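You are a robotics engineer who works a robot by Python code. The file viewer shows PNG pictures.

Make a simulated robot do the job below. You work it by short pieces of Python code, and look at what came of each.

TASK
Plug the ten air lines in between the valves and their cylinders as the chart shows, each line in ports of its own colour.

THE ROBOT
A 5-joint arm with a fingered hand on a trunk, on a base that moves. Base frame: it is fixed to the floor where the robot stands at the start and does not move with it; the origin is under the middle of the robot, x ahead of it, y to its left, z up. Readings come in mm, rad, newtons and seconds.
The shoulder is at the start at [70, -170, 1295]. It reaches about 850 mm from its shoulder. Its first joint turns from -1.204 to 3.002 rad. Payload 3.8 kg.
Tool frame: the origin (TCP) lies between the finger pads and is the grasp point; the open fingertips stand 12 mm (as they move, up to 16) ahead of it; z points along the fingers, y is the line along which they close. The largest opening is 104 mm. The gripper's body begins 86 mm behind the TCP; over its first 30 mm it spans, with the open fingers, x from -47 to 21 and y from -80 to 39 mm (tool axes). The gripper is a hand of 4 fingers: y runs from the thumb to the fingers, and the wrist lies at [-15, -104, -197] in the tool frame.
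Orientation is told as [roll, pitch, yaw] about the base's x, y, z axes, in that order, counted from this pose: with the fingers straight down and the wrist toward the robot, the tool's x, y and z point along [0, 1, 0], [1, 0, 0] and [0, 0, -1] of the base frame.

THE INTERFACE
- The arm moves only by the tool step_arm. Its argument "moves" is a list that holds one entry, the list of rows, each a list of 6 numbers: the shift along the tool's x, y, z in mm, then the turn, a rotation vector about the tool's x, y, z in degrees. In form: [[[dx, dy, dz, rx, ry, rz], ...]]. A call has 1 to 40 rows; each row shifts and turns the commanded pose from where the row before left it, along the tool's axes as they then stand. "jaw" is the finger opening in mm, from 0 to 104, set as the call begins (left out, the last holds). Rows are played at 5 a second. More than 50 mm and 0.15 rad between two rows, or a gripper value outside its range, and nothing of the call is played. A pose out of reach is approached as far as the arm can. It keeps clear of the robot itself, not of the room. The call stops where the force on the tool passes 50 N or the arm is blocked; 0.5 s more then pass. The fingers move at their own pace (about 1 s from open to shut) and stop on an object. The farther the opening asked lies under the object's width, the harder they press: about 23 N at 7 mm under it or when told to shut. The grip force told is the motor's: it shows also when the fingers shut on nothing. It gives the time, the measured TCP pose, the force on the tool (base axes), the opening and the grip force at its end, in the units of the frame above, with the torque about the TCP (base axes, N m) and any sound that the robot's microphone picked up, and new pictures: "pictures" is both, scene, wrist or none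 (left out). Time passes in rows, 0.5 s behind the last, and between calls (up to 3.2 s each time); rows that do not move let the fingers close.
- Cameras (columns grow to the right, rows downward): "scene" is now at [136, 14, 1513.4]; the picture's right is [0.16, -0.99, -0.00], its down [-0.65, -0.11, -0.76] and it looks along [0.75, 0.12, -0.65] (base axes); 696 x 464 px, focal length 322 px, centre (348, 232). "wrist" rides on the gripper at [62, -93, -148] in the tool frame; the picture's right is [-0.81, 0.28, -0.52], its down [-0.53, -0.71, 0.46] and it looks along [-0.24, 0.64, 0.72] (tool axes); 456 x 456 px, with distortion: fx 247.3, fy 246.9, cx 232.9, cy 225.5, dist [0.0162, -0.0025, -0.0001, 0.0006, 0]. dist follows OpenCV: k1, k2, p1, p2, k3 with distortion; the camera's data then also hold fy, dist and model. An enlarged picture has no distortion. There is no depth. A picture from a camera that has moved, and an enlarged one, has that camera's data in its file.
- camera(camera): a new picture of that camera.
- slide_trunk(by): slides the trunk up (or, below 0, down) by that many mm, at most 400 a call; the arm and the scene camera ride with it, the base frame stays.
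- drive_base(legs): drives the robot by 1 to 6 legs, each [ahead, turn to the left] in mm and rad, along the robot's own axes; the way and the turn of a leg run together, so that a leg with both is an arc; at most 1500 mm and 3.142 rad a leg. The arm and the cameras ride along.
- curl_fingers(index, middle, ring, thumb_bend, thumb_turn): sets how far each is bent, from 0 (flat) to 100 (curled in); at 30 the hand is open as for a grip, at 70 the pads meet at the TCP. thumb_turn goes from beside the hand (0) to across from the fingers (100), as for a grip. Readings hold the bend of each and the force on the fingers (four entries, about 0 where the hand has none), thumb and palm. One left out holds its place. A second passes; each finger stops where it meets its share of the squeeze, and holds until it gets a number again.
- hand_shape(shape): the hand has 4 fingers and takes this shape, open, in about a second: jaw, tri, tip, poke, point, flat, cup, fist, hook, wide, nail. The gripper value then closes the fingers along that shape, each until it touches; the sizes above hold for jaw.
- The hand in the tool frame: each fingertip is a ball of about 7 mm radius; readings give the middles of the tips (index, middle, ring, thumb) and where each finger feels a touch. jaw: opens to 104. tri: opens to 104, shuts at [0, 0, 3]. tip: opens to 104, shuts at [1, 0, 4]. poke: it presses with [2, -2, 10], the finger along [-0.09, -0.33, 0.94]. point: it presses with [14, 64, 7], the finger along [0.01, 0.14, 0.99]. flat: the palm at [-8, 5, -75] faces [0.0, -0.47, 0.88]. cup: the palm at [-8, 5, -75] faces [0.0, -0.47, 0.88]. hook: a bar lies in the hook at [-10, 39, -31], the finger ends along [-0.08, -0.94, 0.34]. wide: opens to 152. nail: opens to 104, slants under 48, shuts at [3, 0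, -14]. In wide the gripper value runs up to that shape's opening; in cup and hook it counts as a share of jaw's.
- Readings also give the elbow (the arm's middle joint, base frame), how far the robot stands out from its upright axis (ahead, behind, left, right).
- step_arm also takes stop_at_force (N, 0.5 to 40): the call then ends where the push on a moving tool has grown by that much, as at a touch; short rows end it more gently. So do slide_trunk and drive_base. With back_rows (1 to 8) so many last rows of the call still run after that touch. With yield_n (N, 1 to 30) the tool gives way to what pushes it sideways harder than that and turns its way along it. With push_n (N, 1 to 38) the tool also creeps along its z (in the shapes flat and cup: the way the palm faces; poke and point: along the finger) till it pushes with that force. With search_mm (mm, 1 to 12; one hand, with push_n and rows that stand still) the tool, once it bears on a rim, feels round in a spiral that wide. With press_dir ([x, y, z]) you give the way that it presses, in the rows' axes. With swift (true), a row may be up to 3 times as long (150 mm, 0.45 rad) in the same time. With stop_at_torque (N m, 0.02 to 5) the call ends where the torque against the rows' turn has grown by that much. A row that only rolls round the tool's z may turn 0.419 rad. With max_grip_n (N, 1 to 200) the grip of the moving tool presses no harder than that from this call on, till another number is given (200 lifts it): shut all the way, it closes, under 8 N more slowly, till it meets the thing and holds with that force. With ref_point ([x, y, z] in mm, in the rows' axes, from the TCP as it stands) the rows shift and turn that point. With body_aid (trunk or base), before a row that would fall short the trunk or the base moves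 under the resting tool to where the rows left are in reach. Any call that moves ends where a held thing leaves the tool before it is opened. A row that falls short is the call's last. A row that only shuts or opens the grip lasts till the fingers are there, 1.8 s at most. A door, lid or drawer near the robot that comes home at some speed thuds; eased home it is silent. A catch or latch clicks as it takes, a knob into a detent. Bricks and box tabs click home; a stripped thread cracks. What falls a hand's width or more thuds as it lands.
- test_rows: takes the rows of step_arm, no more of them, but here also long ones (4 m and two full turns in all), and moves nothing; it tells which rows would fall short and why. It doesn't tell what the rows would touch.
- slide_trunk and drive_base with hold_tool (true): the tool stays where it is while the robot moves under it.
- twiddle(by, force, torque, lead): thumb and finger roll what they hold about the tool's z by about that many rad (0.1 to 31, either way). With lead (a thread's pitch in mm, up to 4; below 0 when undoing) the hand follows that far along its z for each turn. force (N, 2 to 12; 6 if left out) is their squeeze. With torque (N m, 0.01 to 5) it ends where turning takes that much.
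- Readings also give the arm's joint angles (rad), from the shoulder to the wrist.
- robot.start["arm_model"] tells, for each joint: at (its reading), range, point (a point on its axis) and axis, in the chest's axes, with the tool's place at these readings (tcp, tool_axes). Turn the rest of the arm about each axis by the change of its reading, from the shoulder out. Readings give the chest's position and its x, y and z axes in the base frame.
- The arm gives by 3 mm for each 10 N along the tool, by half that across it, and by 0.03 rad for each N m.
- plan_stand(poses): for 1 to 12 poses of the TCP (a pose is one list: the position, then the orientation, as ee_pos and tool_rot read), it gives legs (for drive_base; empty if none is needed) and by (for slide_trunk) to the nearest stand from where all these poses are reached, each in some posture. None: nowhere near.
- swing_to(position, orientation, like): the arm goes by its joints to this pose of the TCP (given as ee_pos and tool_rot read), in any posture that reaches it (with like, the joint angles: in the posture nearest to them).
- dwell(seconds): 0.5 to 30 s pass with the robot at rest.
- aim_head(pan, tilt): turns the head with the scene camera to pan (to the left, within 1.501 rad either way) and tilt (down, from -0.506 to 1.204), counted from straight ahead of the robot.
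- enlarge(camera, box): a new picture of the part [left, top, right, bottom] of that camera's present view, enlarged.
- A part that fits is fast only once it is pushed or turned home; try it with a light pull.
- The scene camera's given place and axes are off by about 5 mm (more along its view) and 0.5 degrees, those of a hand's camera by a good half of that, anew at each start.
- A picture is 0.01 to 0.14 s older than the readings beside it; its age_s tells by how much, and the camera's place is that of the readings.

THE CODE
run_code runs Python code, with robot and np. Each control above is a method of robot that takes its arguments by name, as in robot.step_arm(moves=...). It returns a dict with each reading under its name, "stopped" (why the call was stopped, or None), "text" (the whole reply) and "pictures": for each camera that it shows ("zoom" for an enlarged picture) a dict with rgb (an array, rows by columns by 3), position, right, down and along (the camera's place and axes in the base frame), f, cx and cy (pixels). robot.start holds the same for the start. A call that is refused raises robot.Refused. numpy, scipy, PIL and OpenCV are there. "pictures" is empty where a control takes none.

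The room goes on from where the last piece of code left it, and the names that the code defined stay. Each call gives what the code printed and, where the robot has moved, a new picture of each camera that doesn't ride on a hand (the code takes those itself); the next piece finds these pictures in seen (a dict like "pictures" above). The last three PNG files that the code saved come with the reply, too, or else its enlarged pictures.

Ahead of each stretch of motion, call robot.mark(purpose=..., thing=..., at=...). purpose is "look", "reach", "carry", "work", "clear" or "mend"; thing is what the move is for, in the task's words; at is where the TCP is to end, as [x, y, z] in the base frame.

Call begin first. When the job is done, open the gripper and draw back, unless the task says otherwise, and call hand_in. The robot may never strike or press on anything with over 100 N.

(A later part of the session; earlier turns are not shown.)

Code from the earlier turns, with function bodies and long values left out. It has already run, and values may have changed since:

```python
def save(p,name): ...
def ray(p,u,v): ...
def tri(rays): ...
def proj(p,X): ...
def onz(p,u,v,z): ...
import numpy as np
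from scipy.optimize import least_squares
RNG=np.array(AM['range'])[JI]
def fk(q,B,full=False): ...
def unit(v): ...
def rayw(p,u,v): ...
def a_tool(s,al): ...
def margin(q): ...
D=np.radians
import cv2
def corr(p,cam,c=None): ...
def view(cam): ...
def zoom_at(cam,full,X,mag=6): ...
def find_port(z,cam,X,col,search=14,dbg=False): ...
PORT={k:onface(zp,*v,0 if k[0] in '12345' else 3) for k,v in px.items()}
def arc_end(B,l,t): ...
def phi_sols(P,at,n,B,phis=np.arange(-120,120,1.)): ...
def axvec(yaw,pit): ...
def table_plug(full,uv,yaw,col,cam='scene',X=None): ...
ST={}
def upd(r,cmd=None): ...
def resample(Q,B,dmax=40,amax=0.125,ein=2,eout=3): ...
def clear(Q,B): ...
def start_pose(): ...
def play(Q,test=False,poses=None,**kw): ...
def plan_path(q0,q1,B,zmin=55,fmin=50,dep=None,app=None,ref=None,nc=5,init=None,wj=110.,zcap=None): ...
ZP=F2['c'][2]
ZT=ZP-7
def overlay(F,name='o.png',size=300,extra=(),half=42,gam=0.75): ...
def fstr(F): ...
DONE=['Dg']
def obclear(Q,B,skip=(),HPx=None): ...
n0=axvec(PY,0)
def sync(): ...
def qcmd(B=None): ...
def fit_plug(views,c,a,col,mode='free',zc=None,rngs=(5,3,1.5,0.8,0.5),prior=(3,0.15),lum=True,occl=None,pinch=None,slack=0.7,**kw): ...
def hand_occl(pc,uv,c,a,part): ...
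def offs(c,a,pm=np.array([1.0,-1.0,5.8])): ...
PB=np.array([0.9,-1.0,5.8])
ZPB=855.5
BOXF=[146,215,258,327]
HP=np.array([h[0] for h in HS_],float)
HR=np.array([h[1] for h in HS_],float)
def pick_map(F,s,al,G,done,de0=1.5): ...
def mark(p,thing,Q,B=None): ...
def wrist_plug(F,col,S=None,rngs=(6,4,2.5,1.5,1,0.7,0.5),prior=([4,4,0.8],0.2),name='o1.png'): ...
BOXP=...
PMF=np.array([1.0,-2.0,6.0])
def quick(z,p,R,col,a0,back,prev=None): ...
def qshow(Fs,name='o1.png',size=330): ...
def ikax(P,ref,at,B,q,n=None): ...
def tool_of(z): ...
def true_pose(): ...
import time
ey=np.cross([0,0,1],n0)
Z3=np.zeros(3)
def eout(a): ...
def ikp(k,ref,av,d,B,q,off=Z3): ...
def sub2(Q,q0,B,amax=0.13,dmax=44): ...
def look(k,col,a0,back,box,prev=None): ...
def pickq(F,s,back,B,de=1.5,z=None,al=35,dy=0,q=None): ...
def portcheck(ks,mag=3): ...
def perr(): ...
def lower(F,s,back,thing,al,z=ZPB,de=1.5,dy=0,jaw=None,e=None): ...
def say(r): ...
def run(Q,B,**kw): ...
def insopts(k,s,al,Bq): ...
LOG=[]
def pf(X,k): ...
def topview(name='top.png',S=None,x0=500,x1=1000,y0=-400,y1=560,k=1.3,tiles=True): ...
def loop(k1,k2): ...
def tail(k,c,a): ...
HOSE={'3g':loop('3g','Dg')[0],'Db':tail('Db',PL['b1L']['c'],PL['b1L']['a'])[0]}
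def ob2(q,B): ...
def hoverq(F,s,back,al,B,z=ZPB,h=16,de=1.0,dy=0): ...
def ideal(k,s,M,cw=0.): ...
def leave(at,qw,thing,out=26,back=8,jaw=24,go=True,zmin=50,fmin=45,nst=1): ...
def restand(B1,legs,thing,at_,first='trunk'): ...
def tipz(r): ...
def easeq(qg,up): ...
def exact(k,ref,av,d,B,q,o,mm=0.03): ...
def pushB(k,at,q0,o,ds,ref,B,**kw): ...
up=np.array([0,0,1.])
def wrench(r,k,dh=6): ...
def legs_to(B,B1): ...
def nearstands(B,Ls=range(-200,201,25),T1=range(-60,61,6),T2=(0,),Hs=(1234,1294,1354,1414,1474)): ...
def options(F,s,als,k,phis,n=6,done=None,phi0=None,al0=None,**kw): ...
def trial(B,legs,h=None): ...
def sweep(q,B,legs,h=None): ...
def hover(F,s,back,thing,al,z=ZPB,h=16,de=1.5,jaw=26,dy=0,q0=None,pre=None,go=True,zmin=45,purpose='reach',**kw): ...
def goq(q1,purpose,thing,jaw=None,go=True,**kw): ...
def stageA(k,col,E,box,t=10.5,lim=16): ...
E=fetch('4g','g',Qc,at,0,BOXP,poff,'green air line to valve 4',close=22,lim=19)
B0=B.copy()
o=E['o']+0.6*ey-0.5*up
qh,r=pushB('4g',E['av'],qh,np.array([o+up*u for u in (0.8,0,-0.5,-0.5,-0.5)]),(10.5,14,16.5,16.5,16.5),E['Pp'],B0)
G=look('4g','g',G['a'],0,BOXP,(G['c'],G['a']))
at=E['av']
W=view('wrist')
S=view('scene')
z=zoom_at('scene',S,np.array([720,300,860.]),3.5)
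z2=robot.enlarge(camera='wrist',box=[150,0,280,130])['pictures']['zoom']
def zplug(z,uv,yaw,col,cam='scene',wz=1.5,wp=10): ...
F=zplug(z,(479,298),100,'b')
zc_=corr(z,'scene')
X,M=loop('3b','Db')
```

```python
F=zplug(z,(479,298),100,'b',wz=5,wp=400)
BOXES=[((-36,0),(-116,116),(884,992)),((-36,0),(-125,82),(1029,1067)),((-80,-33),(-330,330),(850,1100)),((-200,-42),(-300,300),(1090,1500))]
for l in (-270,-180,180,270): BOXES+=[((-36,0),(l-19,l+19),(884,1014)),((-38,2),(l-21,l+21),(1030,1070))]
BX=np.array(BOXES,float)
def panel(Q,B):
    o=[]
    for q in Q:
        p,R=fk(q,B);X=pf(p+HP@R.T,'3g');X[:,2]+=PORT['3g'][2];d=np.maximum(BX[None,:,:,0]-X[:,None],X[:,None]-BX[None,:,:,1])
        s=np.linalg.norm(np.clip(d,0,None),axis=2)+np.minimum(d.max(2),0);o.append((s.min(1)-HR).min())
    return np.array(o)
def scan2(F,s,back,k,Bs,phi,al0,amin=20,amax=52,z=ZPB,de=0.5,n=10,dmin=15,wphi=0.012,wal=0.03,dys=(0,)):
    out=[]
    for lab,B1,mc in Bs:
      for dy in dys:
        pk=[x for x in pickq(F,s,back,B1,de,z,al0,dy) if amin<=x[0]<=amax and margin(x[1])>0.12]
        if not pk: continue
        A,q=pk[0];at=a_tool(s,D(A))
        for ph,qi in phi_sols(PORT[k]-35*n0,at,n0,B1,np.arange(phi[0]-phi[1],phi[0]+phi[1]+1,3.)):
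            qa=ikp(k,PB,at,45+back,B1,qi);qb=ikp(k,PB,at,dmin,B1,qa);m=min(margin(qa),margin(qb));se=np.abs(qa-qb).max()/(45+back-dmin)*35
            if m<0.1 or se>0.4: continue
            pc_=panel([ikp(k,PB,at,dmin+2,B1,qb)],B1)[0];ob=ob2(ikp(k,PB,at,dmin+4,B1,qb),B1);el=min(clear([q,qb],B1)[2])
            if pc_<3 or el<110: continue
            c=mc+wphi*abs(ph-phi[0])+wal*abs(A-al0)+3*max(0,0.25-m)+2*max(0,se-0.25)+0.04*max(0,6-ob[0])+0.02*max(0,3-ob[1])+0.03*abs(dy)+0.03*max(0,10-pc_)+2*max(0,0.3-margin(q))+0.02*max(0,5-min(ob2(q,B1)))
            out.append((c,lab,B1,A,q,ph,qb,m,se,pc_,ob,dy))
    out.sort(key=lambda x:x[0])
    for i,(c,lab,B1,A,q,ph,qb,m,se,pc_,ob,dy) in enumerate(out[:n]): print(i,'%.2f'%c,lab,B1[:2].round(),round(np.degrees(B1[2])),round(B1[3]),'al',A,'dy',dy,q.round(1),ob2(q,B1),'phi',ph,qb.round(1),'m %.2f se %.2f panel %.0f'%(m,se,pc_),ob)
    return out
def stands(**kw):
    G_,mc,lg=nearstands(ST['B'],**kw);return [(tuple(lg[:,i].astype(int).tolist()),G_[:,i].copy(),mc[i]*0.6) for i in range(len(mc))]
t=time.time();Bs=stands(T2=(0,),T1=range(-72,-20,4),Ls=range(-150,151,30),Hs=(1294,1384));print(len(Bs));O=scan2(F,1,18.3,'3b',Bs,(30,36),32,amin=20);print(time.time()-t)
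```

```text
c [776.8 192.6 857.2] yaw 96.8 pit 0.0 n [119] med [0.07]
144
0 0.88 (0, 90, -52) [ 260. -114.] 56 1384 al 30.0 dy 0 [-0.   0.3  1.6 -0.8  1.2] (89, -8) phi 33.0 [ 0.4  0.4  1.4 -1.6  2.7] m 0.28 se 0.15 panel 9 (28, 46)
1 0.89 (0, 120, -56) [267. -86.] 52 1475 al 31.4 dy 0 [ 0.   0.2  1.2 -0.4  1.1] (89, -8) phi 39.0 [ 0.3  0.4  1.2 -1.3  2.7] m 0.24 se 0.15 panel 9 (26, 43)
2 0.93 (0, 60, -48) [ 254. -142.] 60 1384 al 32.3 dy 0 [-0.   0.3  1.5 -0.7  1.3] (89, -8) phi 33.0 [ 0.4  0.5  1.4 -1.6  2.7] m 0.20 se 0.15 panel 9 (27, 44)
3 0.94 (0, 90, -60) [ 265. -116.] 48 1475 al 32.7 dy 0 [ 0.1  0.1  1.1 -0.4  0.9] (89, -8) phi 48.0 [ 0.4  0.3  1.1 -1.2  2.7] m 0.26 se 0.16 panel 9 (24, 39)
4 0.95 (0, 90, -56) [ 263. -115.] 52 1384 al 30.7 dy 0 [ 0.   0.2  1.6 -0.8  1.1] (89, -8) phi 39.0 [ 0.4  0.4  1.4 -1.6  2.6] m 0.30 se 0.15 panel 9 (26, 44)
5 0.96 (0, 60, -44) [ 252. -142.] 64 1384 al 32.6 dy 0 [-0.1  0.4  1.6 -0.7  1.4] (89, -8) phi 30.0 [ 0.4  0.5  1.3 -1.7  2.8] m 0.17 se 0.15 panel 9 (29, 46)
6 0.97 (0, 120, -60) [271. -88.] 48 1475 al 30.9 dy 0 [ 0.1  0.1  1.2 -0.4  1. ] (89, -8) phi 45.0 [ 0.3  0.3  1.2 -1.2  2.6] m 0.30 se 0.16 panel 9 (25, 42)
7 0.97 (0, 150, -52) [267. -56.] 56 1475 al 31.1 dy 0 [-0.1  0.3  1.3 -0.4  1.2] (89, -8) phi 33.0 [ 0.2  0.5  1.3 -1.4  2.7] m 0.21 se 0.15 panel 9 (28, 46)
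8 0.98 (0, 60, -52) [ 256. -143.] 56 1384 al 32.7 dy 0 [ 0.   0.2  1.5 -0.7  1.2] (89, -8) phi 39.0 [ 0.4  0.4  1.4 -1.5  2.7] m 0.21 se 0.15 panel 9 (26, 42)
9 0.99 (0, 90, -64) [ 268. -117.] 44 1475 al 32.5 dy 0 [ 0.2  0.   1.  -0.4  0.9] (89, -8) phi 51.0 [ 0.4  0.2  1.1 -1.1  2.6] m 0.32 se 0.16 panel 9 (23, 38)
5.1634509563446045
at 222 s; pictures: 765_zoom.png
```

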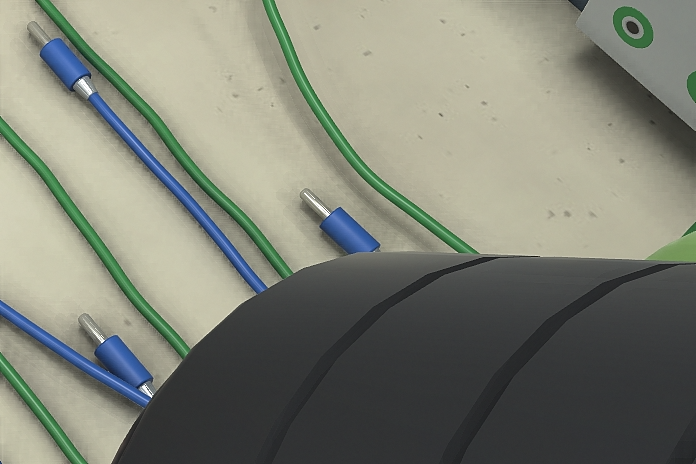

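```python
def transit(at,legs,h,F,s,back,al,thing_from,thing_to,frac=0.5,zmin=130,go=True,dy=0,jaw=24,out=26,back_=8,fmin=60):
    B=ST['B'].copy();B1=trial(B,legs,h);qhv,A=hoverq(F,s,back,al,B1,de=0.5,dy=dy)
    Bs=[B.copy()];x=B.copy()
    up_first=B1[3]>B[3]
    if up_first: x[3]=B1[3]
    for l,t in legs:
        Bs+=[arc_end(x,l*u,t*u) for u in (0.01,0.33,0.66,1)];x=Bs[-1].copy()
    Bs.append(B1);qa=qcmd();qm=qa+(qhv-qa)*frac
    def f(q):
        o=[(q-qm)*100,np.clip(0.12-(q-RNG[:,0]),0,None)*2000,np.clip(0.12-(RNG[:,1]-q),0,None)*2000]
        for Bq in Bs:
            z,fc,el=clear([q],Bq);o+=[np.clip(zmin-z,0,None)*4,np.clip(fmin-fc,0,None)*4,np.clip(30-obclear([q],Bq)[0].min(),0,None)[None]*4,np.clip(150-el,0,None)*4]
        return np.concatenate(o)
    qw=least_squares(f,qm).x;print('waypoint',qw.round(2),[fk(qw,Bq)[0].round().tolist() for Bq in (Bs[0],Bs[len(Bs)//2],Bs[-1])],'min table/face/hose',round(min(clear([qw],b)[0][0] for b in Bs)),round(min(clear([qw],b)[1][0] for b in Bs)),round(min(obclear([qw],b).min() for b in Bs)))
    Q=leave(at,qw,thing_from,go=go,jaw=jaw,out=out,back=back_)
    if go and not ST['r']['stopped']: return restand(B1,legs,thing_to,F['c'],first='trunk' if up_first else 'base')
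legs=[[80,D(-52)]]
transit(at,legs,1384,F,1,18.3,31,'green plug in valve 4','blue air line, left plug',go=False)
```

```text
waypoint [-0.13  0.62  1.73 -0.27  0.92] [[405.0, 437.0, 1093.0], [736.0, 289.0, 1093.0], [857.0, 145.0, 1002.0]] min table/face/hose 129 60 90
rows 22 
 table [44, 46, 55, 73, 76, 75, 75, 78, 83, 90, 98, 107, 116, 126, 137, 149, 161, 175, 190, 205, 215, 221] 
 face [8, 9, 12, 17, 44, 71, 98, 126, 154, 181, 200, 218, 235, 253, 272, 291, 311, 332, 355, 380, 397, 406] 
 plugs [-4, -4, 0, 18, 19, 31, 48, 51, 61, 79, 101, 129, 161, 194, 230, 267, 302, 326, 341, 358, 371, 378] 
 elbow 347.0 every row is in reach
at 222 s; pictures: scene
```

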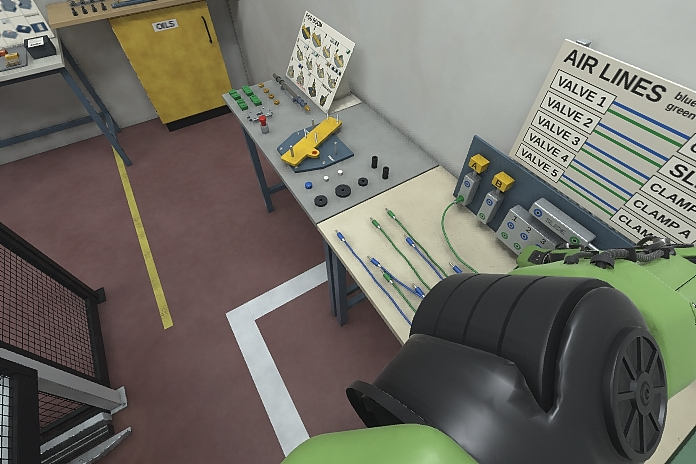

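```python
r=transit(at,legs,1384,F,1,18.3,31,'green plug in valve 4','blue air line, left plug',frac=0.25,jaw=20,zmin=110);B=ST['B']
S=topview()
```

```text
waypoint [-0.33  0.87  1.67 -0.01  0.79] [[472.0, 399.0, 1074.0], [770.0, 220.0, 1074.0], [868.0, 69.0, 983.0]] min table/face/hose 109 60 57
rows 20 
 table [44, 46, 55, 73, 76, 74, 75, 79, 85, 92, 101, 110, 120, 130, 142, 155, 169, 185, 195, 200] 
 face [8, 9, 12, 17, 44, 70, 97, 124, 148, 163, 179, 194, 210, 226, 243, 261, 281, 302, 318, 326] 
 plugs [-4, -4, 0, 18, 19, 30, 49, 52, 63, 79, 101, 128, 160, 193, 228, 264, 295, 306, 314, 318] 
 elbow 408.0 every row is in reach
  t 226.2 F [ 0.2 -0.6  0. ] w 20.2 g 0.1 stop None heard None
[0.0, 0.1, 0.0, 0.0, 0.0, 0.0]
  t 229.3 F [ 0.   0.  -0.4] w 20.2 g 0.0 stop None heard None
  t 230.9 F [-0.7  0.7 -0.8] w 20.2 g 0.0 stop None heard None
   sync: meas-cmd [-0.5  0.4  0.3] [ 2. -2. -4.]
[ 257.4 -124.9] 55.8 1385.1
at 231 s; pictures: scene, top.png
```

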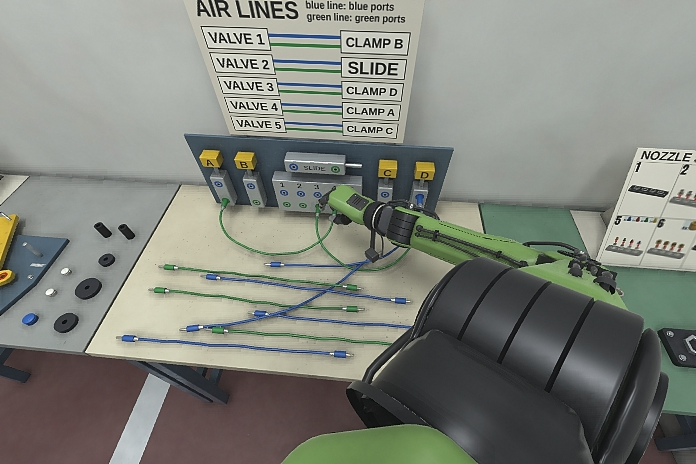

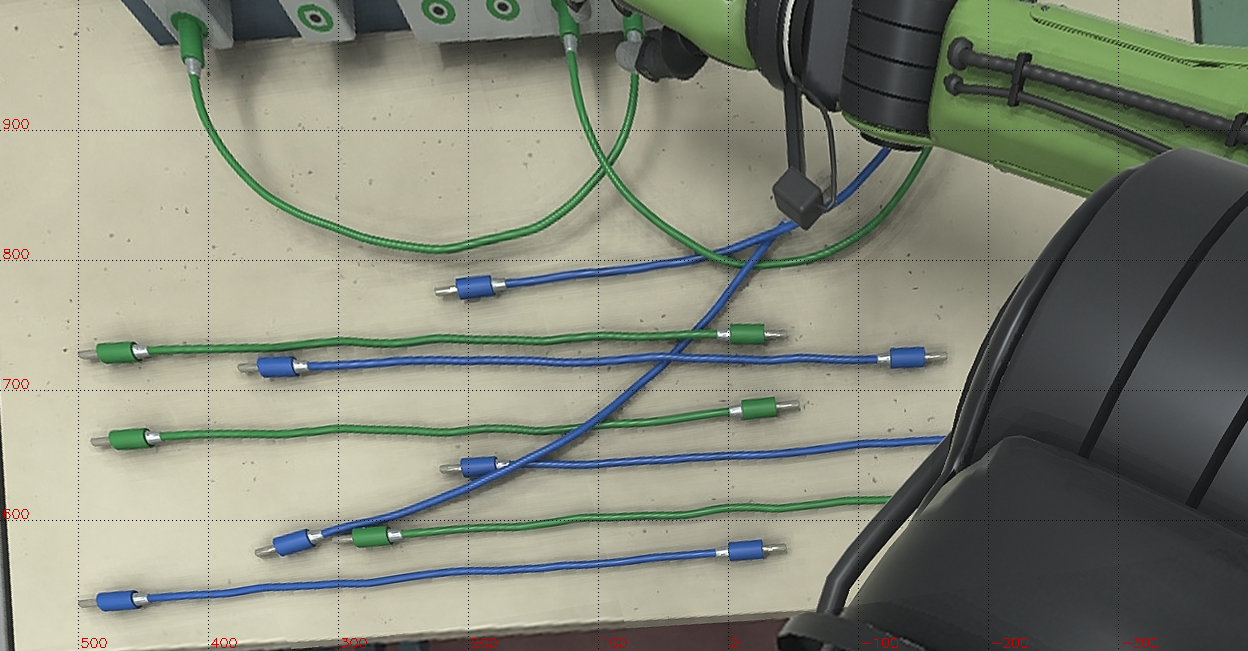

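```python
def undist(W):
    K=np.array([[W['f'],0,W['cx']],[0,W['fy'],W['cy']],[0,0,1]]);f=W['f']*1.5;K2=np.array([[f,0,349],[0,f,338],[0,0,1]])
    m1,m2=cv2.initUndistortRectifyMap(K,np.array(W['dist']),None,K2,(684,684),cv2.CV_32FC1)
    return dict(position=W['position'],right=W['right'],down=W['down'],along=W['along'],f=f,cx=349.,cy=338.,rgb=cv2.remap(W['rgb'],m1,m2,cv2.INTER_CUBIC))
def portfix(W,k,nmax=3,show=False):
    """shift to take off the camera's reported place, from free ports near k"""
    z=undist(W);pc=corr(z,'wrist');o=np.array(pc['position']);A=np.eye(3)/1.3**2;b=np.zeros(3);got=[]
    for j in sorted(PORT,key=lambda j:np.linalg.norm(PORT[j]-PORT[k])):
        if j in DONE or np.linalg.norm(PORT[j]-PORT[k])>150 or (PORT[j]-o)@pc['along']<60: continue
        uv=proj(pc,PORT[j])
        if not(25<uv[0]<660 and 25<uv[1]<660) or (uv[0]>325 and 225<uv[1]<520 and uv[1]-225>(440-uv[0])*1.0 and uv[1]<490+max(0,uv[0]-500)): continue
        try: r_=find_port(z,'wrist',PORT[j],j[-1],search=6)
        except Exception: r_=None
        if r_ is None or abs(r_[1]-11.3)>0.5 or r_[2]<0.8: continue
        _,d=ray(pc,*r_[0]);w=o+d*((PORT[j]-o)@d)-PORT[j]
        if np.linalg.norm(w)>5: continue
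        P=(np.eye(3)-np.outer(d,d))/0.35**2;A+=P;b+=P@w;got.append((j,w.round(1).tolist()))
        if len(got)>=nmax: break
    v=np.linalg.solve(A,b)
    if show: print('   portfix',v.round(1),got)
    return v,len(got)
F=table_plug(S,tuple(proj(corr(S,'scene'),F['c'])),97,'b');print(fstr(F))
Q=hover(F,1,18.3,'blue air line, left plug',31,de=0.5,jaw=20,zmin=55,dy=-4)
F0=F;F=wrist_plug(F0,'b');W=view('wrist');t=time.time();portfix(W,'3b',show=True);print(time.time()-t);po=portcheck(['2b','1b']);e=perr()
```

```text
c [778.1 193.1 857.3] yaw 97.0 pit 0.1 n [155] med [0.07]
alpha 41.5 q [-0.05  0.27  1.51 -0.56  1.32] at grasp (91, -4) face [120.]
rows 11 
 table [106, 100, 90, 80, 70, 61, 51, 40, 30, 22, 13] 
 face [62, 65, 70, 77, 84, 92, 102, 113, 119, 120, 120] 
 plugs [56, 51, 44, 38, 34, 30, 28, 17, 7, 1, -3] 
 elbow 207.0 every row is in reach
  t 233.7 F [ 0.4  1.  -0.5] w 20.2 g 0.1 stop None heard None
c [777.5 194.4 857.2] yaw 100.6 pit 5.5 n [134] med [0.06] [] moved [-0.5  1.3 -0.1]
   portfix [-0.4  0.6  1. ] [('3b', [0.2, 0.6, 0.8]), ('2b', [0.1, 0.9, 0.9]), ('4b', [0.3, 0.4, 0.8])]
0.16971349716186523
2b seen off (left,up) 0.62 0.67 view angle 16 (np.float64(11.32916666666666), 0.9318305850028992)
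1b seen off (left,up) 0.81 0.64 view angle 20 (np.float64(11.326388888888884), 0.9313398003578186)
pinch true-cmd [ 0.4  2.2 -0.6] rot [ 0.09 -0.03 -0.29]
at 234 s; pictures: scene, w.png, o1.png
```

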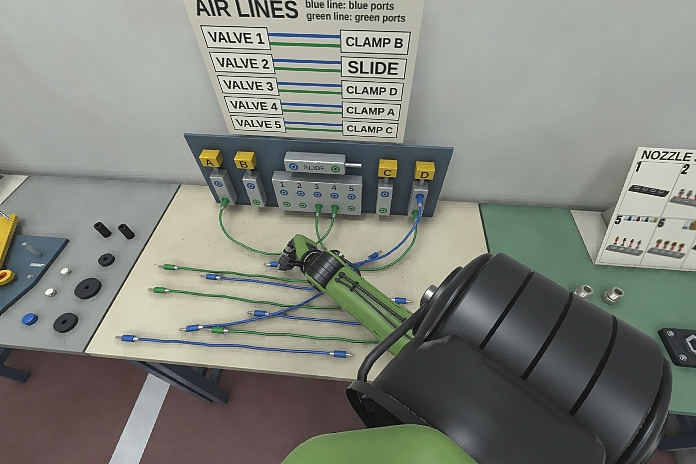

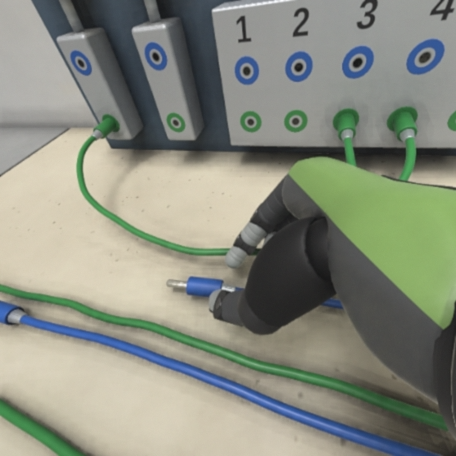

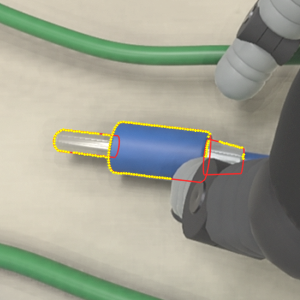

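```python
def wrist_plug(F,col,S=None,rngs=(6,4,2.5,1.5,1,0.7,0.5),prior=([4,4,0.8],0.2),name='o1.png',flat=True,k='3b'):
    W=true_pose();z=zoom_at('wrist',W,F['c'],3.2);save(W,'w.png');v,n=portfix(W,k,show=True)
    for key in ('position',): z[key]=np.array(z[key])-v
    ST['p']=ST['p']-v;p,R=start_pose();e=(ST['p']+ST['R']@PB)-(p+R@PB)
    kw=dict(mode='table',zc=ZP,wz=3,wp=300) if flat else {}
    G_=fit_plug([('wrist',z)],F['c'].copy(),F['a'],col,rngs=rngs,prior=prior,occl=hand_occl,**kw);print(fstr(G_),'moved',(G_['c']-F['c']).round(1),'e',e.round(1));overlay(G_,name,300);G_['e']=e;return G_
def carry(k,s,A,back,qg,phi=None,bias=0,d=41,amax=0.147,dmax=46,off=Z3,zmin=30,dep=[0,0,16],nstand=4,ay=0.,fmin=33,**kw):
    B=ST['B'];at=unit(a_tool(s,D(A+bias))+[0,ay,0]);ct=PB+back*at
    sols=phi_sols(PORT[k]-(d+20)*n0,a_tool(s,D(A+bias)),n0,B)
    ph,q=min(sols,key=lambda s_:abs(s_[0]-phi) if phi is not None else np.abs(s_[1]-qg).max())
    qi=ikp(k,ct,at,d,B,q,off);print('phi',ph,'q',qi.round(2),'of',[s_[0] for s_ in sols])
    Qd=plan_path(qg,qi,B,zmin=zmin,dep=dep,app=-14*n0,ref=PB,tip=ct+31*at,fmin=fmin,**kw)
    Q=resample(Qd,B,dmax=dmax,amax=amax,ein=2,eout=2);z,f,e=clear(Q,B)
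    print('rows',len(Q),'\n table',z.round().astype(int).tolist(),'\n panel',panel(Q,B).round().astype(int).tolist(),'\n plugs',obclear(Q,B).min(1).round().astype(int).tolist(),'\n pinch',[(fk(q,B)[0]+fk(q,B)[1]@PB).round().astype(int).tolist() for q in Q[::2]],play(Q,test=True).strip())
    return np.r_[[qg]*nstand,Q],at
def room(k,at0,back,q,d=40,dend=15):
    B=ST['B'];o=[]
    for da,dy in ((0,0),(10,0),(-10,0),(0,6),(0,-6)):
        at=unit(at0+np.tan(D(da))*eout(at0)+[0,np.tan(D(dy)),0]);x=ikp(k,PB+back*at,at,d,B,q);p,R=fk(x,B);x2=ikp(k,PB,at,dend,B,x)
        o.append(f"({da},{dy}) m {margin(x):.2f}/{margin(x2):.2f} miss {np.degrees(np.arccos(min(1,(R@at)@n0))):.1f} panel {panel([x2],B)[0]:.0f} ob {ob2(x2,B)}")
    print(' | '.join(o))
F=wrist_plug(F0,'b');e=F['e']
print([(dy,pickq(F,1,18.3,B,0.5,856,31,dy)[0][0]) for dy in (0,-1,-2)])
qg,A=lower(F,1,18.3,'blue air line, left plug',31,z=856.2,e=e,de=0.5,dy=0);X=tipz(ST['r'])
print('tips rel plug (along, side)',[(round((x-F['c'])@F['a'],1),round((x-F['c'])@np.cross([0,0,1],F['a']),1)) for x in X])
HOSE.pop('Db');Qc,at=carry('3b',1,A,18.3,qg,phi=33,bias=0,ay=-0.15,off=-e);room('3b',at,18.3,Qc[-1])
```

```text
portfix [-0.4  0.6  1. ] [('3b', [0.2, 0.6, 0.8]), ('2b', [0.1, 0.9, 0.9]), ('4b', [0.3, 0.4, 0.8])]
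c [777.5 193.3 857.1] yaw 97.6 pit 0.0 n [112] med [0.07] moved [-0.6  0.2 -0.1] e [ 0.8  1.6 -1.5]
[(0, np.float64(29.3)), (-1, np.float64(31.3)), (-2, np.float64(33.6))]
t 235.1 stop None p [780.9, 169.8, 862.7] F [-0.1, -1.1, 0.8] T [0.01, 0.02, 0.0] w 20.2 g 0.0 tips [-0.2 17.2  4.5] [ -0.1 -18.1   2.9] q [ 0.016  0.257  1.562 -0.826  1.114] h 1383.9 joints allow a turn about the tool's z of: [0.0, 0.0]
   err [ 0.3 -0.3  0.3] [-1.  1. -2.] model [ 0.1 -0.1  0.2]
pinch true-cmd [0.3 2.5 0. ] rot [-0.02 -0.06 -0.02]
alpha 28.9 pinch [779.4 176.  857.8] aim [779.9 175.1 856.2] [0.1, 0.1, 0.1, 0.0, 0.0, 0.1] | alpha 28.8 out 0.7 along 17.2 y 0.4
tip centres above table [8.  9.7] F [-0.1 -1.1  0.8] [0.1, 0.1, 0.1, 0.0, 0.0, 0.1]
tips rel plug (along, side) [(np.float64(-18.9), np.float64(-17.8)), (np.float64(-19.6), np.float64(17.5))]
phi 34.0 q [ 0.4   0.38  1.47 -1.81  2.76] of [np.float64(34.0)]
rows 15 
 table [11, 18, 24, 34, 43, 48, 52, 56, 62, 67, 73, 79, 84, 88, 90] 
 panel [120, 120, 119, 115, 109, 101, 95, 90, 87, 83, 80, 76, 69, 60, 50] 
 plugs [-3, 3, 6, 8, 12, 16, 18, 22, 26, 26, 23, 26, 31, 35, 35] 
 pinch [[779, 171, 869], [780, 157, 884], [795, 154, 905], [817, 143, 915], [838, 132, 926], [859, 121, 939], [875, 109, 950], [893, 105, 956]] every row is in reach
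(0,0) m 0.20/0.30 miss 0.0 panel 4 ob (28, 48) | (10,0) m 0.04/0.10 miss 0.0 panel 4 ob (25, 39) | (-10,0) m 0.10/0.22 miss 0.0 panel 4 ob (29, 50) | (0,6) m 0.27/0.35 miss 0.0 panel 6 ob (28, 47) | (0,-6) m 0.15/0.25 miss 0.0 panel 3 ob (28, 48)
at 235 s; pictures: scene, w.png, o1.png
```

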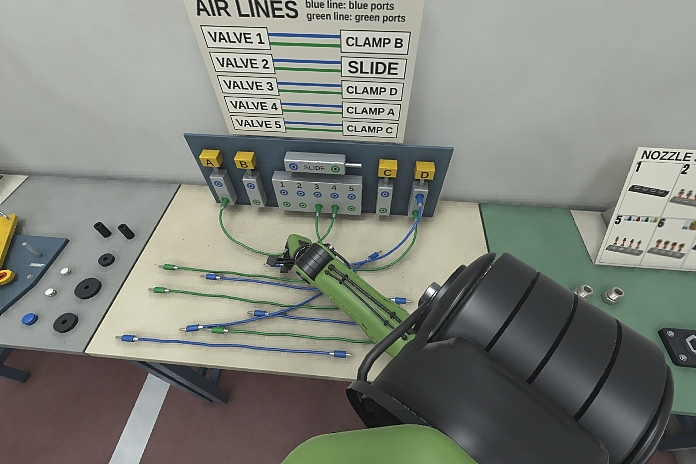

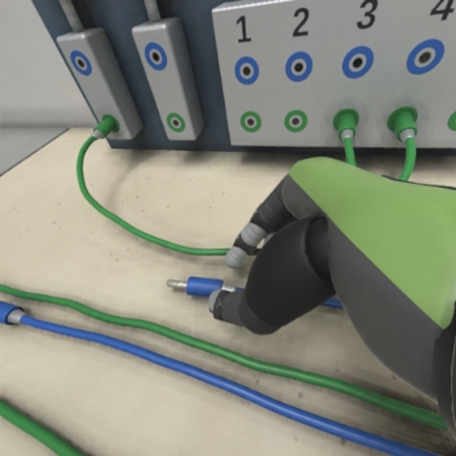

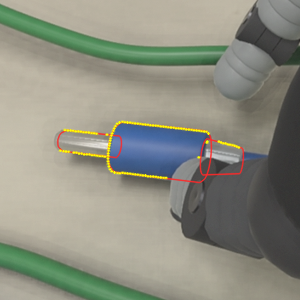

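```python
def look(k,col,a0,back,box,prev=None,W=None):
    z=robot.enlarge(camera='wrist',box=box)['pictures']['zoom'];p,R=tool_of(z)
    G_=quick(z,p,R,col,a0,back,prev);n=0
    if W is not None: p,R=tool_of(W);v,n=portfix(W,k,nmax=2);p=p-v
    G_.update(z=z,p=p,R=R,cw=p+R@G_['c'],aw=R@G_['a'],nport=n)
    t=G_['cw']+31*G_['aw']-PORT[k];G_['dep']=t@n0;G_['lat']=np.array([t@ey,t[2]]);G_['tilt']=np.degrees(np.arccos(min(1,G_['aw']@n0)))
    print(f"  look n {G_['n']}/{G_['ntot']} ports {n} tip depth {G_['dep']:.1f} off {G_['lat'].round(1)} dir {np.degrees(G_['aw']@ey):.1f} {np.degrees(G_['aw'][2]):.1f} |",offs(G_['c'],G_['a']),'ay %.0f'%np.degrees(G_['a'][1]));return G_
def wpic(r): return r['pictures'].get('wrist')
def enter(k,col,a0,back,qc,box,r,e0,lim=12,tries=4,t1=5.5,amin=17,bias=0.8):
    B=ST['B'];prev=None;e=e0.copy();LOG.clear()
    for i in range(tries):
        G=look(k,col,a0,back,box,prev,wpic(r));LOG.append(G)
        if G['n']<22: print('no fit');return None
        c,a=G['c'],G['a'];prev=(c,a);pc,Rk=fk(qc,B);bk=(c-PB)@a;Pp=c-bk*a;L=31+bk
        if G['dep']<-1.5:
            en=G['p']+G['R']@Pp-pc-Rk@Pp;w=0.85 if G['nport'] else 0.4;e=e+(en-e)*w;print('   e',e.round(1))
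        lat=np.linalg.norm(G['lat']);o=-e
        if G['dep']>1.8 and lat<(2.3 if G['dep']<3 else 3.2): return dict(G=G,q=qc,Pp=Pp,bk=bk,o=o,av=Rk.T@n0,inside=True,B=B.copy())
        if i==tries-1: break
        nt=G['R'].T@n0;tilt=G['tilt'];av0=unit(a+(nt-a)*min(0.35,3/max(tilt,1e-3)))
        for f in (0,0.25,0.5,0.75,1):
            av=unit(av0+(nt-av0)*f);x,g1=exact(k,Pp,av,L+6.5,B,qc,o);x,g2=exact(k,Pp,av,L-12,B,x,o)
            if g1 and g2 and av[2]>np.sin(D(amin)): break
        turn=np.degrees(np.arccos(min(1,av@nt)));Q=[];q=qc
        if G['dep']>-3: q=ikax(pc+Rk@Pp-(G['dep']+6)*n0,Pp,Rk.T@n0,B,q);Q.append(q)
        far=(turn>9 or lat>13) and i<1
        for t in ((-6.5,) if far else (-4.5,-1.5,2,t1)):
            w=np.clip((t-1.5)/4.5,0,1);q=ikp(k,Pp+L*unit((1-w)*a+w*av)-w*bias*eout(av),av,-t,B,q,o);Q.append(q)
        print('  turn %.1f f %.2f far %s'%(turn,f,far));Q=sub2(Q,qc,B);r=run(Q,B,max_grip_n=lim,pictures='wrist');qc=Q[-1]
        if r['stopped']: return None
    print('not in');return dict(G=G,q=qc,Pp=Pp,bk=bk,o=o,av=fk(qc,B)[1].T@n0,inside=False,B=B.copy())
def fetch(k,col,Qc,at,back,box,e0,thing,close=7,lim=12,**kw):
    B=ST['B'];mark('carry',thing,Qc);LOG.clear();r=run(Qc,B,jaw=0,max_grip_n=close,pictures='wrist');E=None
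    if not r['stopped']:
        robot.mark(purpose='work',thing='feed the plug into port '+k,at=(PORT[k]-(25+back)*n0).round().tolist());E=enter(k,col,at,back,Qc[-1],box,r,e0,lim=lim,**kw)
    return E
def stageA(k,col,E,box,t=9.5,lim=16,bias=0.5):
    """pinch onto the port's axis, pin deeper"""
    B=E['B'];G=E['G'];q=E['q'];p,R=fk(q,B);Pp=E['Pp'];av=E['av']
    now=pf(G['p']+G['R']@Pp,k);cm=pf(p+R@Pp-E['o'],k);corr_=np.clip(cm-now,-2.5,2.5)*(0.7 if G['nport'] else 0.3);E['o']=E['o']+corr_[1]*ey+corr_[2]*up
    Q=[]
    for tt,w in ((6,0.8),(7.5,1),(t,1),(t,1)):
        q=ikp(k,Pp-bias*eout(av),av,31+E['bk']-tt,B,q,E['o']+(1-w)*((cm[1]-corr_[1])*ey+(cm[2]-corr_[2])*up));Q.append(q)
    r=run(np.array(Q),B,max_grip_n=lim,stop_at_force=10,pictures='wrist');E['q']=q;print('   pinch was',now.round(1),'cmd',cm.round(1),r['finger forces'])
    G=look(k,col,G['a'],E['bk'],box,(G['c'],G['a']),wpic(r));LOG.append(G);E['G']=G;wrench(r,k);return r
qs=easeq(qg,-1.8);r=run(np.array([qs,qs]),B);print(r['finger forces'])
Qc[:4]=qs;PMF[1]=-3
e0=np.array([0.5,2.0,-0.7])
E=fetch('3b','b',Qc,at,19,BOXF,e0,'blue air line to valve 3',close=11,lim=12) if min(r['finger forces'][0],r['finger forces'][4])>0.3 or r['contact_force'][2]>2 else None
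if E and E['inside']: r=stageA('3b','b',E,BOXF,t=8.5,lim=12,bias=1.0)
if LOG: qshow(LOG[-4:],'o1.png')
```

```text
t 235.6 F [ 0.  -0.3  2.3] w 20.2 g 0.1 stop None heard None
[1.2, 0.0, 0.0, 0.0, 0.8, 0.1]
  t 239.9 F [-0.1 -0.1  0.7] w 0.0 g 10.7 stop None heard None
  look n 12/12 ports 2 tip depth -9.3 off [0.3 0.8] dir -0.7 0.1 | alpha 28.3 out -0.0 along 19.4 y -4.2 ay -8
no fit
at 240 s; pictures: scene, o1.png
```

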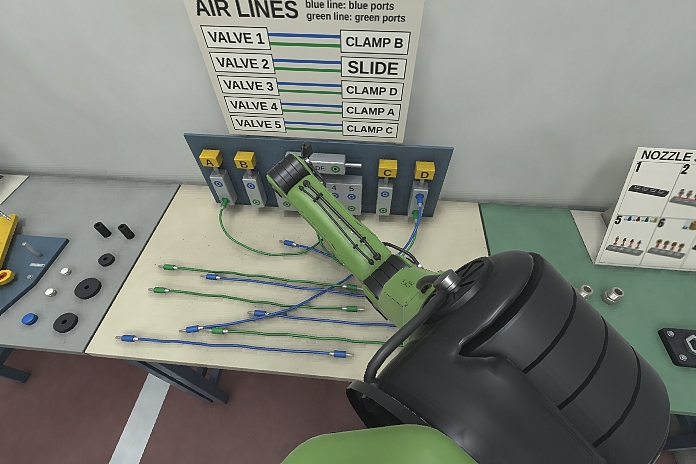

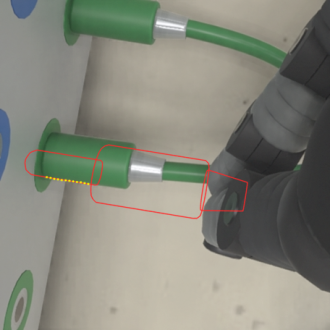

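```python
PMF[1]=-1.0;S=view('scene');W=view('wrist');save(W,'w.png');z=zoom_at('scene',S,np.array([830,165,860.]),6);save(z,'z.png')
```

```text
at 241 s; pictures: w.png, z.png
```

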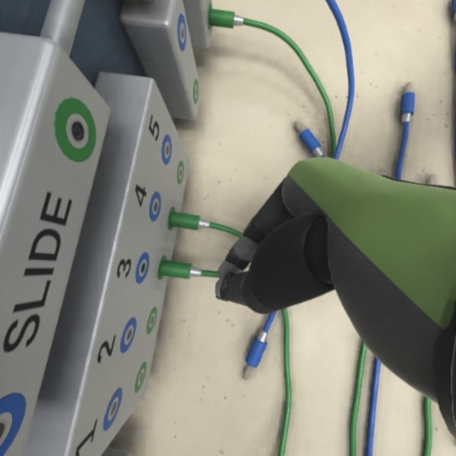

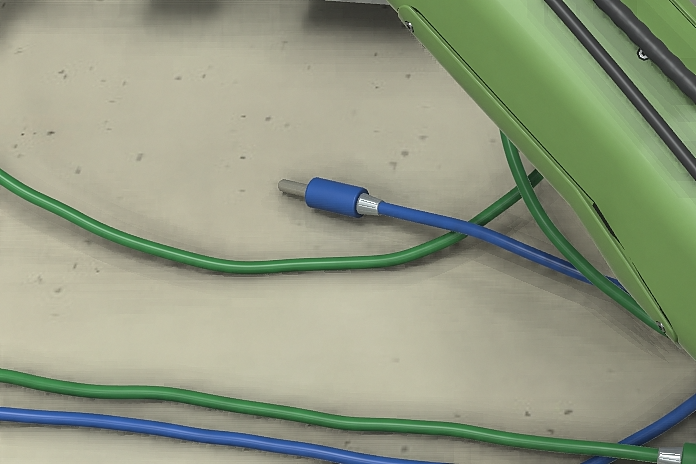

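```python
def two(zs,uvs,W,uvw,yaw,col,k='3b'):
    v,n=portfix(W,k);o1_,d1=ray(corr(zs,'scene'),*uvs);o2_,d2=rayw(corr(W,'wrist'),*uvw);X=tri([(o1_,d1),(o2_-v,d2)]);X=X[0] if isinstance(X,tuple) else X
    zw=zoom_at('wrist',W,X,4);zw['position']=np.array(zw['position'])-v
    G_=fit_plug([('scene',zoom_at('scene',view('scene'),X,6)),('wrist',zw)],X,axvec(D(yaw),0),col,rngs=(6,4,2.5,1.5,1,0.7,0.5),prior=([6,6,6],0.3));print(X.round(1),fstr(G_));overlay(G_,'o1.png',330);return G_
F=two(z,(336,197),W,(256,353),75,'b');B=ST['B']
print([(dy,[(A,q.round(1).tolist()) for A,q in pickq(F,1,1,B,0.5,856,31,dy)]) for dy in (0,4,8,12,16)])
O=scan2(F,1,1,'3b',stands(T2=(0,),T1=range(-30,25,3),Ls=range(-90,91,30),Hs=(1294,1474)),(36,36),32,amin=22,n=6)
```

```text
[848.9 176.7 858.8] c [848.7 175.7 859.1] yaw 78.0 pit -8.2 n [153, 151] med [0.08, 0.09]
[(0, []), (4, []), (8, []), (12, [(np.float64(40.2), [0.1, 0.3, 1.4, -0.7, 1.3])]), (16, [(np.float64(32.2), [0.2, 0.3, 1.3, -0.9, 1.1])])]
0 1.26 (0, -90, 18) [ 219. -205.] 74 1294 al 38.2 dy 0 [ 0.1  0.6  1.5 -1.1  1.8] (37, -2) phi 24.0 [ 0.5  0.7  1.3 -1.8  2.8] m 0.12 se 0.15 panel 9 (30, 43)
at 241 s; pictures: o1.png
```

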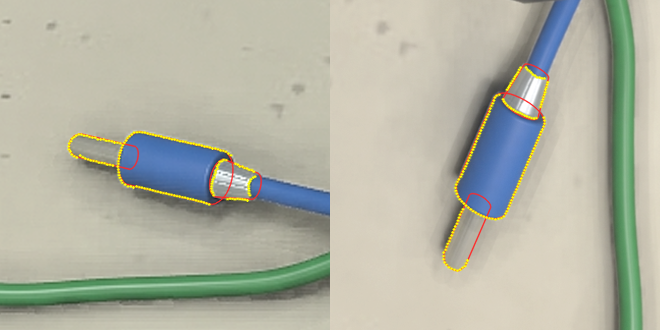

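```python
HOSE['Db']=tail('Db',F['c'],F['a'])[0]
t=time.time();Bs=stands(T2=(0,-20,20),T1=range(-45,40,5),Ls=range(-210,151,30),Hs=(1174,1234,1294,1474));print(len(Bs))
Gs=np.array([b[1] for b in Bs]).T;okm=np.zeros(len(Bs),bool)
for al in range(14,40,4): okm|=np.isfinite(pick_map(dict(c=F['c']+18*F['a'],a=F['a'],yaw=F['yaw']),1,al,Gs,[])[0])
Bs=[b for b,m in zip(Bs,okm) if m];print(len(Bs),time.time()-t)
O=scan2(F,1,1,'3b',Bs,(36,45),32,amin=22,n=10);print(time.time()-t)
```

```text
1815
Traceback (most recent call last):
  File "code202", line 4, in <module>
    for al in range(14,40,4): okm|=np.isfinite(pick_map(dict(c=F['c']+18*F['a'],a=F['a'],yaw=F['yaw']),1,al,Gs,[])[0])
                                               ~~~~~~~~^^^^^^^^^^^^^^^^^^^^^^^^^^^^^^^^^^^^^^^^^^^^^^^^^^^^^^^^^^^
ValueError: operands could not be broadcast together with shapes (72,1,3) (1,0)
at 241 s; pictures: none, as the robot has not moved
```

```python
def prefilter(Bs,F,s,als):
    Gs=np.array([b[1] for b in Bs]).T;okm=np.zeros(len(Bs),bool)
    for al in als: okm|=np.isfinite(pick_map(dict(c=F['c']+18*F['a'],a=F['a'],yaw=F['yaw']),s,al,Gs,['Dg'])[0])
    return [b for b,m in zip(Bs,okm) if m]
t=time.time();Bs=prefilter(Bs,F,1,range(14,40,3));print(len(Bs),time.time()-t)
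O=scan2(F,1,1,'3b',Bs,(36,45),32,amin=22,n=10);print(time.time()-t)
```

```text
254 0.2846412658691406
0 0.81 (0, -210, 25) [ 180. -318.] 81 1234 al 32.4 dy 0 [ 0.5  0.7  1.1 -1.2  1.5] (39, 1) phi 30.0 [ 0.9  0.8  0.7 -1.6  2.6] m 0.26 se 0.21 panel 9 (28, 44)
1 0.92 (0, -120, 30) [ 218. -236.] 86 1384 al 32.6 dy 0 [ 0.1  0.7  1.1 -0.9  1.9] (39, 1) phi 12.0 [ 0.5  0.8  0.8 -1.6  2.8] m 0.20 se 0.19 panel 9 (33, 50)
2 0.96 (0, -30, 25) [ 246. -152.] 81 1384 al 30.5 dy 0 [-0.1  0.7  1.4 -1.1  1.9] (39, 1) phi 66.0 [-0.9  1.4  1.5 -0.2 -1.6] m 0.18 se 0.27 panel 9 (9, 21)
3 1.05 (-20, -150, 35) [ 169. -242.] 71 1234 al 34.2 dy 0 [ 0.5  0.6  1.3 -1.2  1.5] (38, 0) phi 33.0 [ 0.8  0.7  1.  -1.7  2.6] m 0.21 se 0.19 panel 9 (28, 43)
4 1.07 (0, -120, 20) [ 208. -233.] 76 1294 al 37.6 dy 0 [ 0.2  0.6  1.4 -1.1  1.7] (37, -1) phi 27.0 [ 0.6  0.7  1.2 -1.7  2.8] m 0.18 se 0.16 panel 9 (29, 43)
5 1.11 (-20, -180, 35) [ 151. -266.] 71 1174 al 34.0 dy 0 [ 0.6  0.6  1.2 -1.3  1.4] (38, 1) phi 39.0 [ 1.   0.7  0.9 -1.7  2.6] m 0.21 se 0.21 panel 9 (26, 41)
6 1.13 (0, -180, 20) [ 183. -287.] 76 1234 al 39.1 dy 0 [ 0.4  0.6  1.3 -1.2  1.6] (37, -2) phi 36.0 [ 0.8  0.7  1.  -1.6  2.8] m 0.19 se 0.18 panel 9 (27, 38)
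7 1.16 (0, -210, 20) [ 171. -315.] 76 1174 al 38.9 dy 0 [ 0.6  0.6  1.2 -1.3  1.5] (37, -2) phi 42.0 [ 0.9  0.7  0.9 -1.6  2.7] m 0.23 se 0.19 panel 9 (25, 37)
8 1.16 (0, -90, 30) [ 228. -208.] 86 1384 al 35.1 dy 0 [-0.1  0.7  1.3 -0.9  2. ] (38, 0) phi 9.0 [ 0.4  0.8  0.9 -1.7  2.8] m 0.15 se 0.17 panel 9 (34, 49)
9 1.17 (0, 0, 35) [ 257. -124.] 91 1474 al 22.8 dy 0 [-0.2  0.7  1.1 -0.9  2.1] (40, 2) phi 72.0 [-0.8  1.   1.1  0.1 -1.9] m 0.23 se 0.25 panel 9 (10, 25)
12.341039657592773
at 241 s; pictures: none, as the robot has not moved
```

```python
Bs=[((l,t),trial(B,[[l,D(t)]],h),abs(l)/700+0.05*(h!=1384)) for l in (-120,-150,-180) for t in (22,25,28,31) for h in (1294,1339,1384)]
O=scan2(F,1,3,'3b',Bs,(36,45),32,amin=22,n=5)
def transit(at,legs,h,F,s,back,al,thing_from,thing_to,zmin=75,go=True,dy=0,jaw=22,out=26,back_=8,fmin=45,omin=25,z=ZPB,purpose=None):
    B=ST['B'].copy();B1=trial(B,legs,h);qhv,A=hoverq(F,s,back,al,B1,de=0.5,dy=dy,z=z)
    Bs=[B.copy()];x=B.copy();up_first=B1[3]>B[3]
    if up_first: x[3]=B1[3]
    for l,t in legs:
        Bs+=[arc_end(x,l*u,t*u) for u in (0.01,0.33,0.66,1)];x=Bs[-1].copy()
    Bs.append(B1);qa=qcmd();pa=fk(qa,B)[0];pb=fk(qhv,B1)[0]
    def f(q):
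        o=[(q-qa)*45,(q-qhv)*45,(fk(q,B)[0]-pa)*0.6,(fk(q,B1)[0]-pb)*0.6,np.clip(0.12-(q-RNG[:,0]),0,None)*2000,np.clip(0.12-(RNG[:,1]-q),0,None)*2000]
        for Bq in Bs:
            z_,fc,el=clear([q],Bq);o+=[np.clip(zmin-z_,0,None)*10,np.clip(fmin-fc,0,None)*10,np.clip(omin-obclear([q],Bq)[0].min(),0,None)[None]*10,np.clip(150-el,0,None)*6]
        return np.concatenate(o)
    qw=min((least_squares(f,qa+(qhv-qa)*u) for u in (0.2,0.5,0.8)),key=lambda s_:s_.cost).x
    print('waypoint',qw.round(2),[fk(qw,Bq)[0].round().tolist() for Bq in (Bs[0],Bs[len(Bs)//2],Bs[-1])],'min table/face/hose',round(min(clear([qw],b)[0][0] for b in Bs)),round(min(clear([qw],b)[1][0] for b in Bs)),round(min(obclear([qw],b).min() for b in Bs)))
    if at is None: Q=goq(qw,purpose or 'reach',thing_to,jaw=jaw,go=go,zmin=min(zmin,60),fmin=40)
    else: Q=leave(at,qw,thing_from,go=go,jaw=jaw,out=out,back=back_)
    if go and not ST['r']['stopped']: return restand(B1,legs,thing_to,F['c'],first='trunk' if up_first else 'base')
c_,(l,t),B1=O[0][:3];legs=[[l,D(t)]]
transit(None,legs,B1[3],F,1,3,32,'','fallen blue plug',go=False,purpose='mend')
```

```text
0 0.73 (-150, 31) [ 209. -264.] 87 1384 al 26.3 dy 0 [ 0.3  0.7  0.9 -1.   1.7] (40, 2) phi 15.0 [ 0.7  0.8  0.5 -1.4  2.6] m 0.33 se 0.25 panel 9 (32, 51)
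1 0.93 (-150, 22) [ 198. -261.] 78 1294 al 37.3 dy 0 [ 0.3  0.6  1.3 -1.1  1.7] (37, -2) phi 27.0 [ 0.6  0.7  1.  -1.7  2.8] m 0.18 se 0.17 panel 9 (29, 42)
2 0.98 (-120, 31) [ 219. -236.] 87 1384 al 34.8 dy 0 [ 0.   0.7  1.2 -0.9  2. ] (38, 0) phi 12.0 [ 0.5  0.8  0.8 -1.6  2.8] m 0.15 se 0.18 panel 9 (33, 48)
3 1.01 (-120, 25) [ 213. -235.] 81 1339 al 36.6 dy 0 [ 0.1  0.7  1.3 -1.   1.9] (37, -2) phi 21.0 [ 0.5  0.8  1.  -1.7  2.8] m 0.15 se 0.17 panel 9 (31, 45)
4 1.20 (-180, 25) [ 191. -290.] 81 1294 al 39.7 dy 0 [ 0.3  0.7  1.2 -1.   1.8] (37, -2) phi 30.0 [ 0.7  0.7  0.9 -1.6  2.8] m 0.11 se 0.18 panel 9 (28, 40)
waypoint [ 0.22  0.53  1.56 -1.79  2.37] [[902.0, 10.0, 941.0], [775.0, 137.0, 941.0], [694.0, 182.0, 941.0]] min table/face/hose 75 44 28
rows 6 
 table [89, 86, 82, 78, 76, 75] 
 face [48, 47, 45, 45, 44, 44] 
 plugs [36, 28, 29, 31, 36, 40] 
 elbow 252.0 every row is in reach
at 241 s; pictures: scene
```

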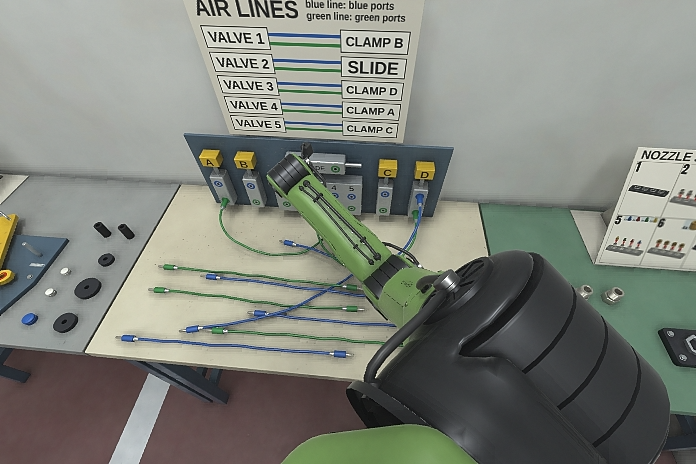

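```python
legs=[[-140,D(28)]];sweep(qcmd(),B,legs)
robot.mark(purpose='mend',thing='fallen blue plug',at=F['c'].round().tolist())
r=robot.drive_base(legs=legs);upd(r);say(r)
if r['stopped'] and 'left the tool' in r['stopped']: r=robot.drive_base(legs=legs);upd(r);say(r)
sync();B=ST['B'];print(B[:2],np.degrees(B[2]))
for dy in (-2,0,2,4):
    pk=pickq(F,1,3,B,0.5,856.5,32,dy);print(dy,[(A,q.round(2).tolist()) for A,q in pk],insopts('3b',1,pk[0][0],B) if pk else '')
```

```text
sweep table/face/hose [(90, 86, 50), (90, 126, 60), (90, 169, 72), (90, 215, 101), (90, 264, 141)] hand ends at [661. 242. 960.]
  t 243.4 F [-0.2 -0.4 -0.1] w 0.0 g 11.3 stop None heard None
   sync: meas-cmd [-0.8  0.5 -0.7] [1. 1. 1.]
[ 208.4 -253.6] 83.80596256971752
-2 [] 
0 [] 
2 [(np.float64(29.4), [0.24, 0.65, 0.99, -0.93, 1.7])] [(16, [0.6, 0.7, 0.6, -1.5, 2.7], 0.26, 0.22)]
4 [(np.float64(33.9), [0.18, 0.67, 1.03, -0.84, 1.76])] [(20, [0.6, 0.7, 0.7, -1.5, 2.8], 0.16, 0.2)]
at 244 s; pictures: scene
```

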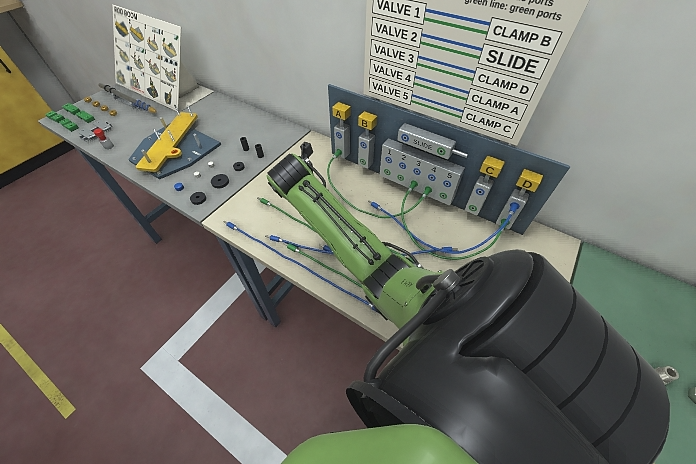

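```python
Q=hover(F,1,2,'fallen blue plug',31,z=856.5,de=0.5,jaw=24,zmin=45,dy=3,purpose='mend',fmin=40)
F0=F;F=wrist_plug(F0,'b',flat=False,prior=([1,1,0.5],0.03));e=F['e']
print([(dy,[A for A,q in pickq(F,1,2,B,0.5,856.5,31,dy)]) for dy in (0,1,2,3,4,5)])
```

```text
alpha 30.8 q [ 0.22  0.66  1.   -0.9   1.72] at grasp (37, 2) face [55.]
rows 11 
 table [86, 81, 73, 66, 60, 55, 49, 42, 32, 23, 14] 
 face [254, 234, 206, 179, 154, 130, 107, 85, 68, 59, 56] 
 plugs [131, 113, 88, 64, 44, 30, 24, 18, 16, 10, 5] 
 elbow 252.0 every row is in reach
  t 248.7 F [ 0.2 -0.3 -0.2] w 22.7 g 0.0 stop None heard None
   portfix [0.4 0.3 0.4] [('3b', [0.3, 0.4, 0.4]), ('2b', [0.2, 0.3, 0.5]), ('4b', [0.4, 0.4, 0.4])]
c [848.7 175.6 859. ] yaw 78.4 pit -7.7 n [97] med [0.03] moved [-0.1 -0.1 -0.1] e [ 0.8  1.9 -0.8]
[(0, []), (1, []), (2, []), (3, []), (4, [np.float64(34.6)]), (5, [np.float64(37.3)])]
at 249 s; pictures: scene, w.png, o1.png
```

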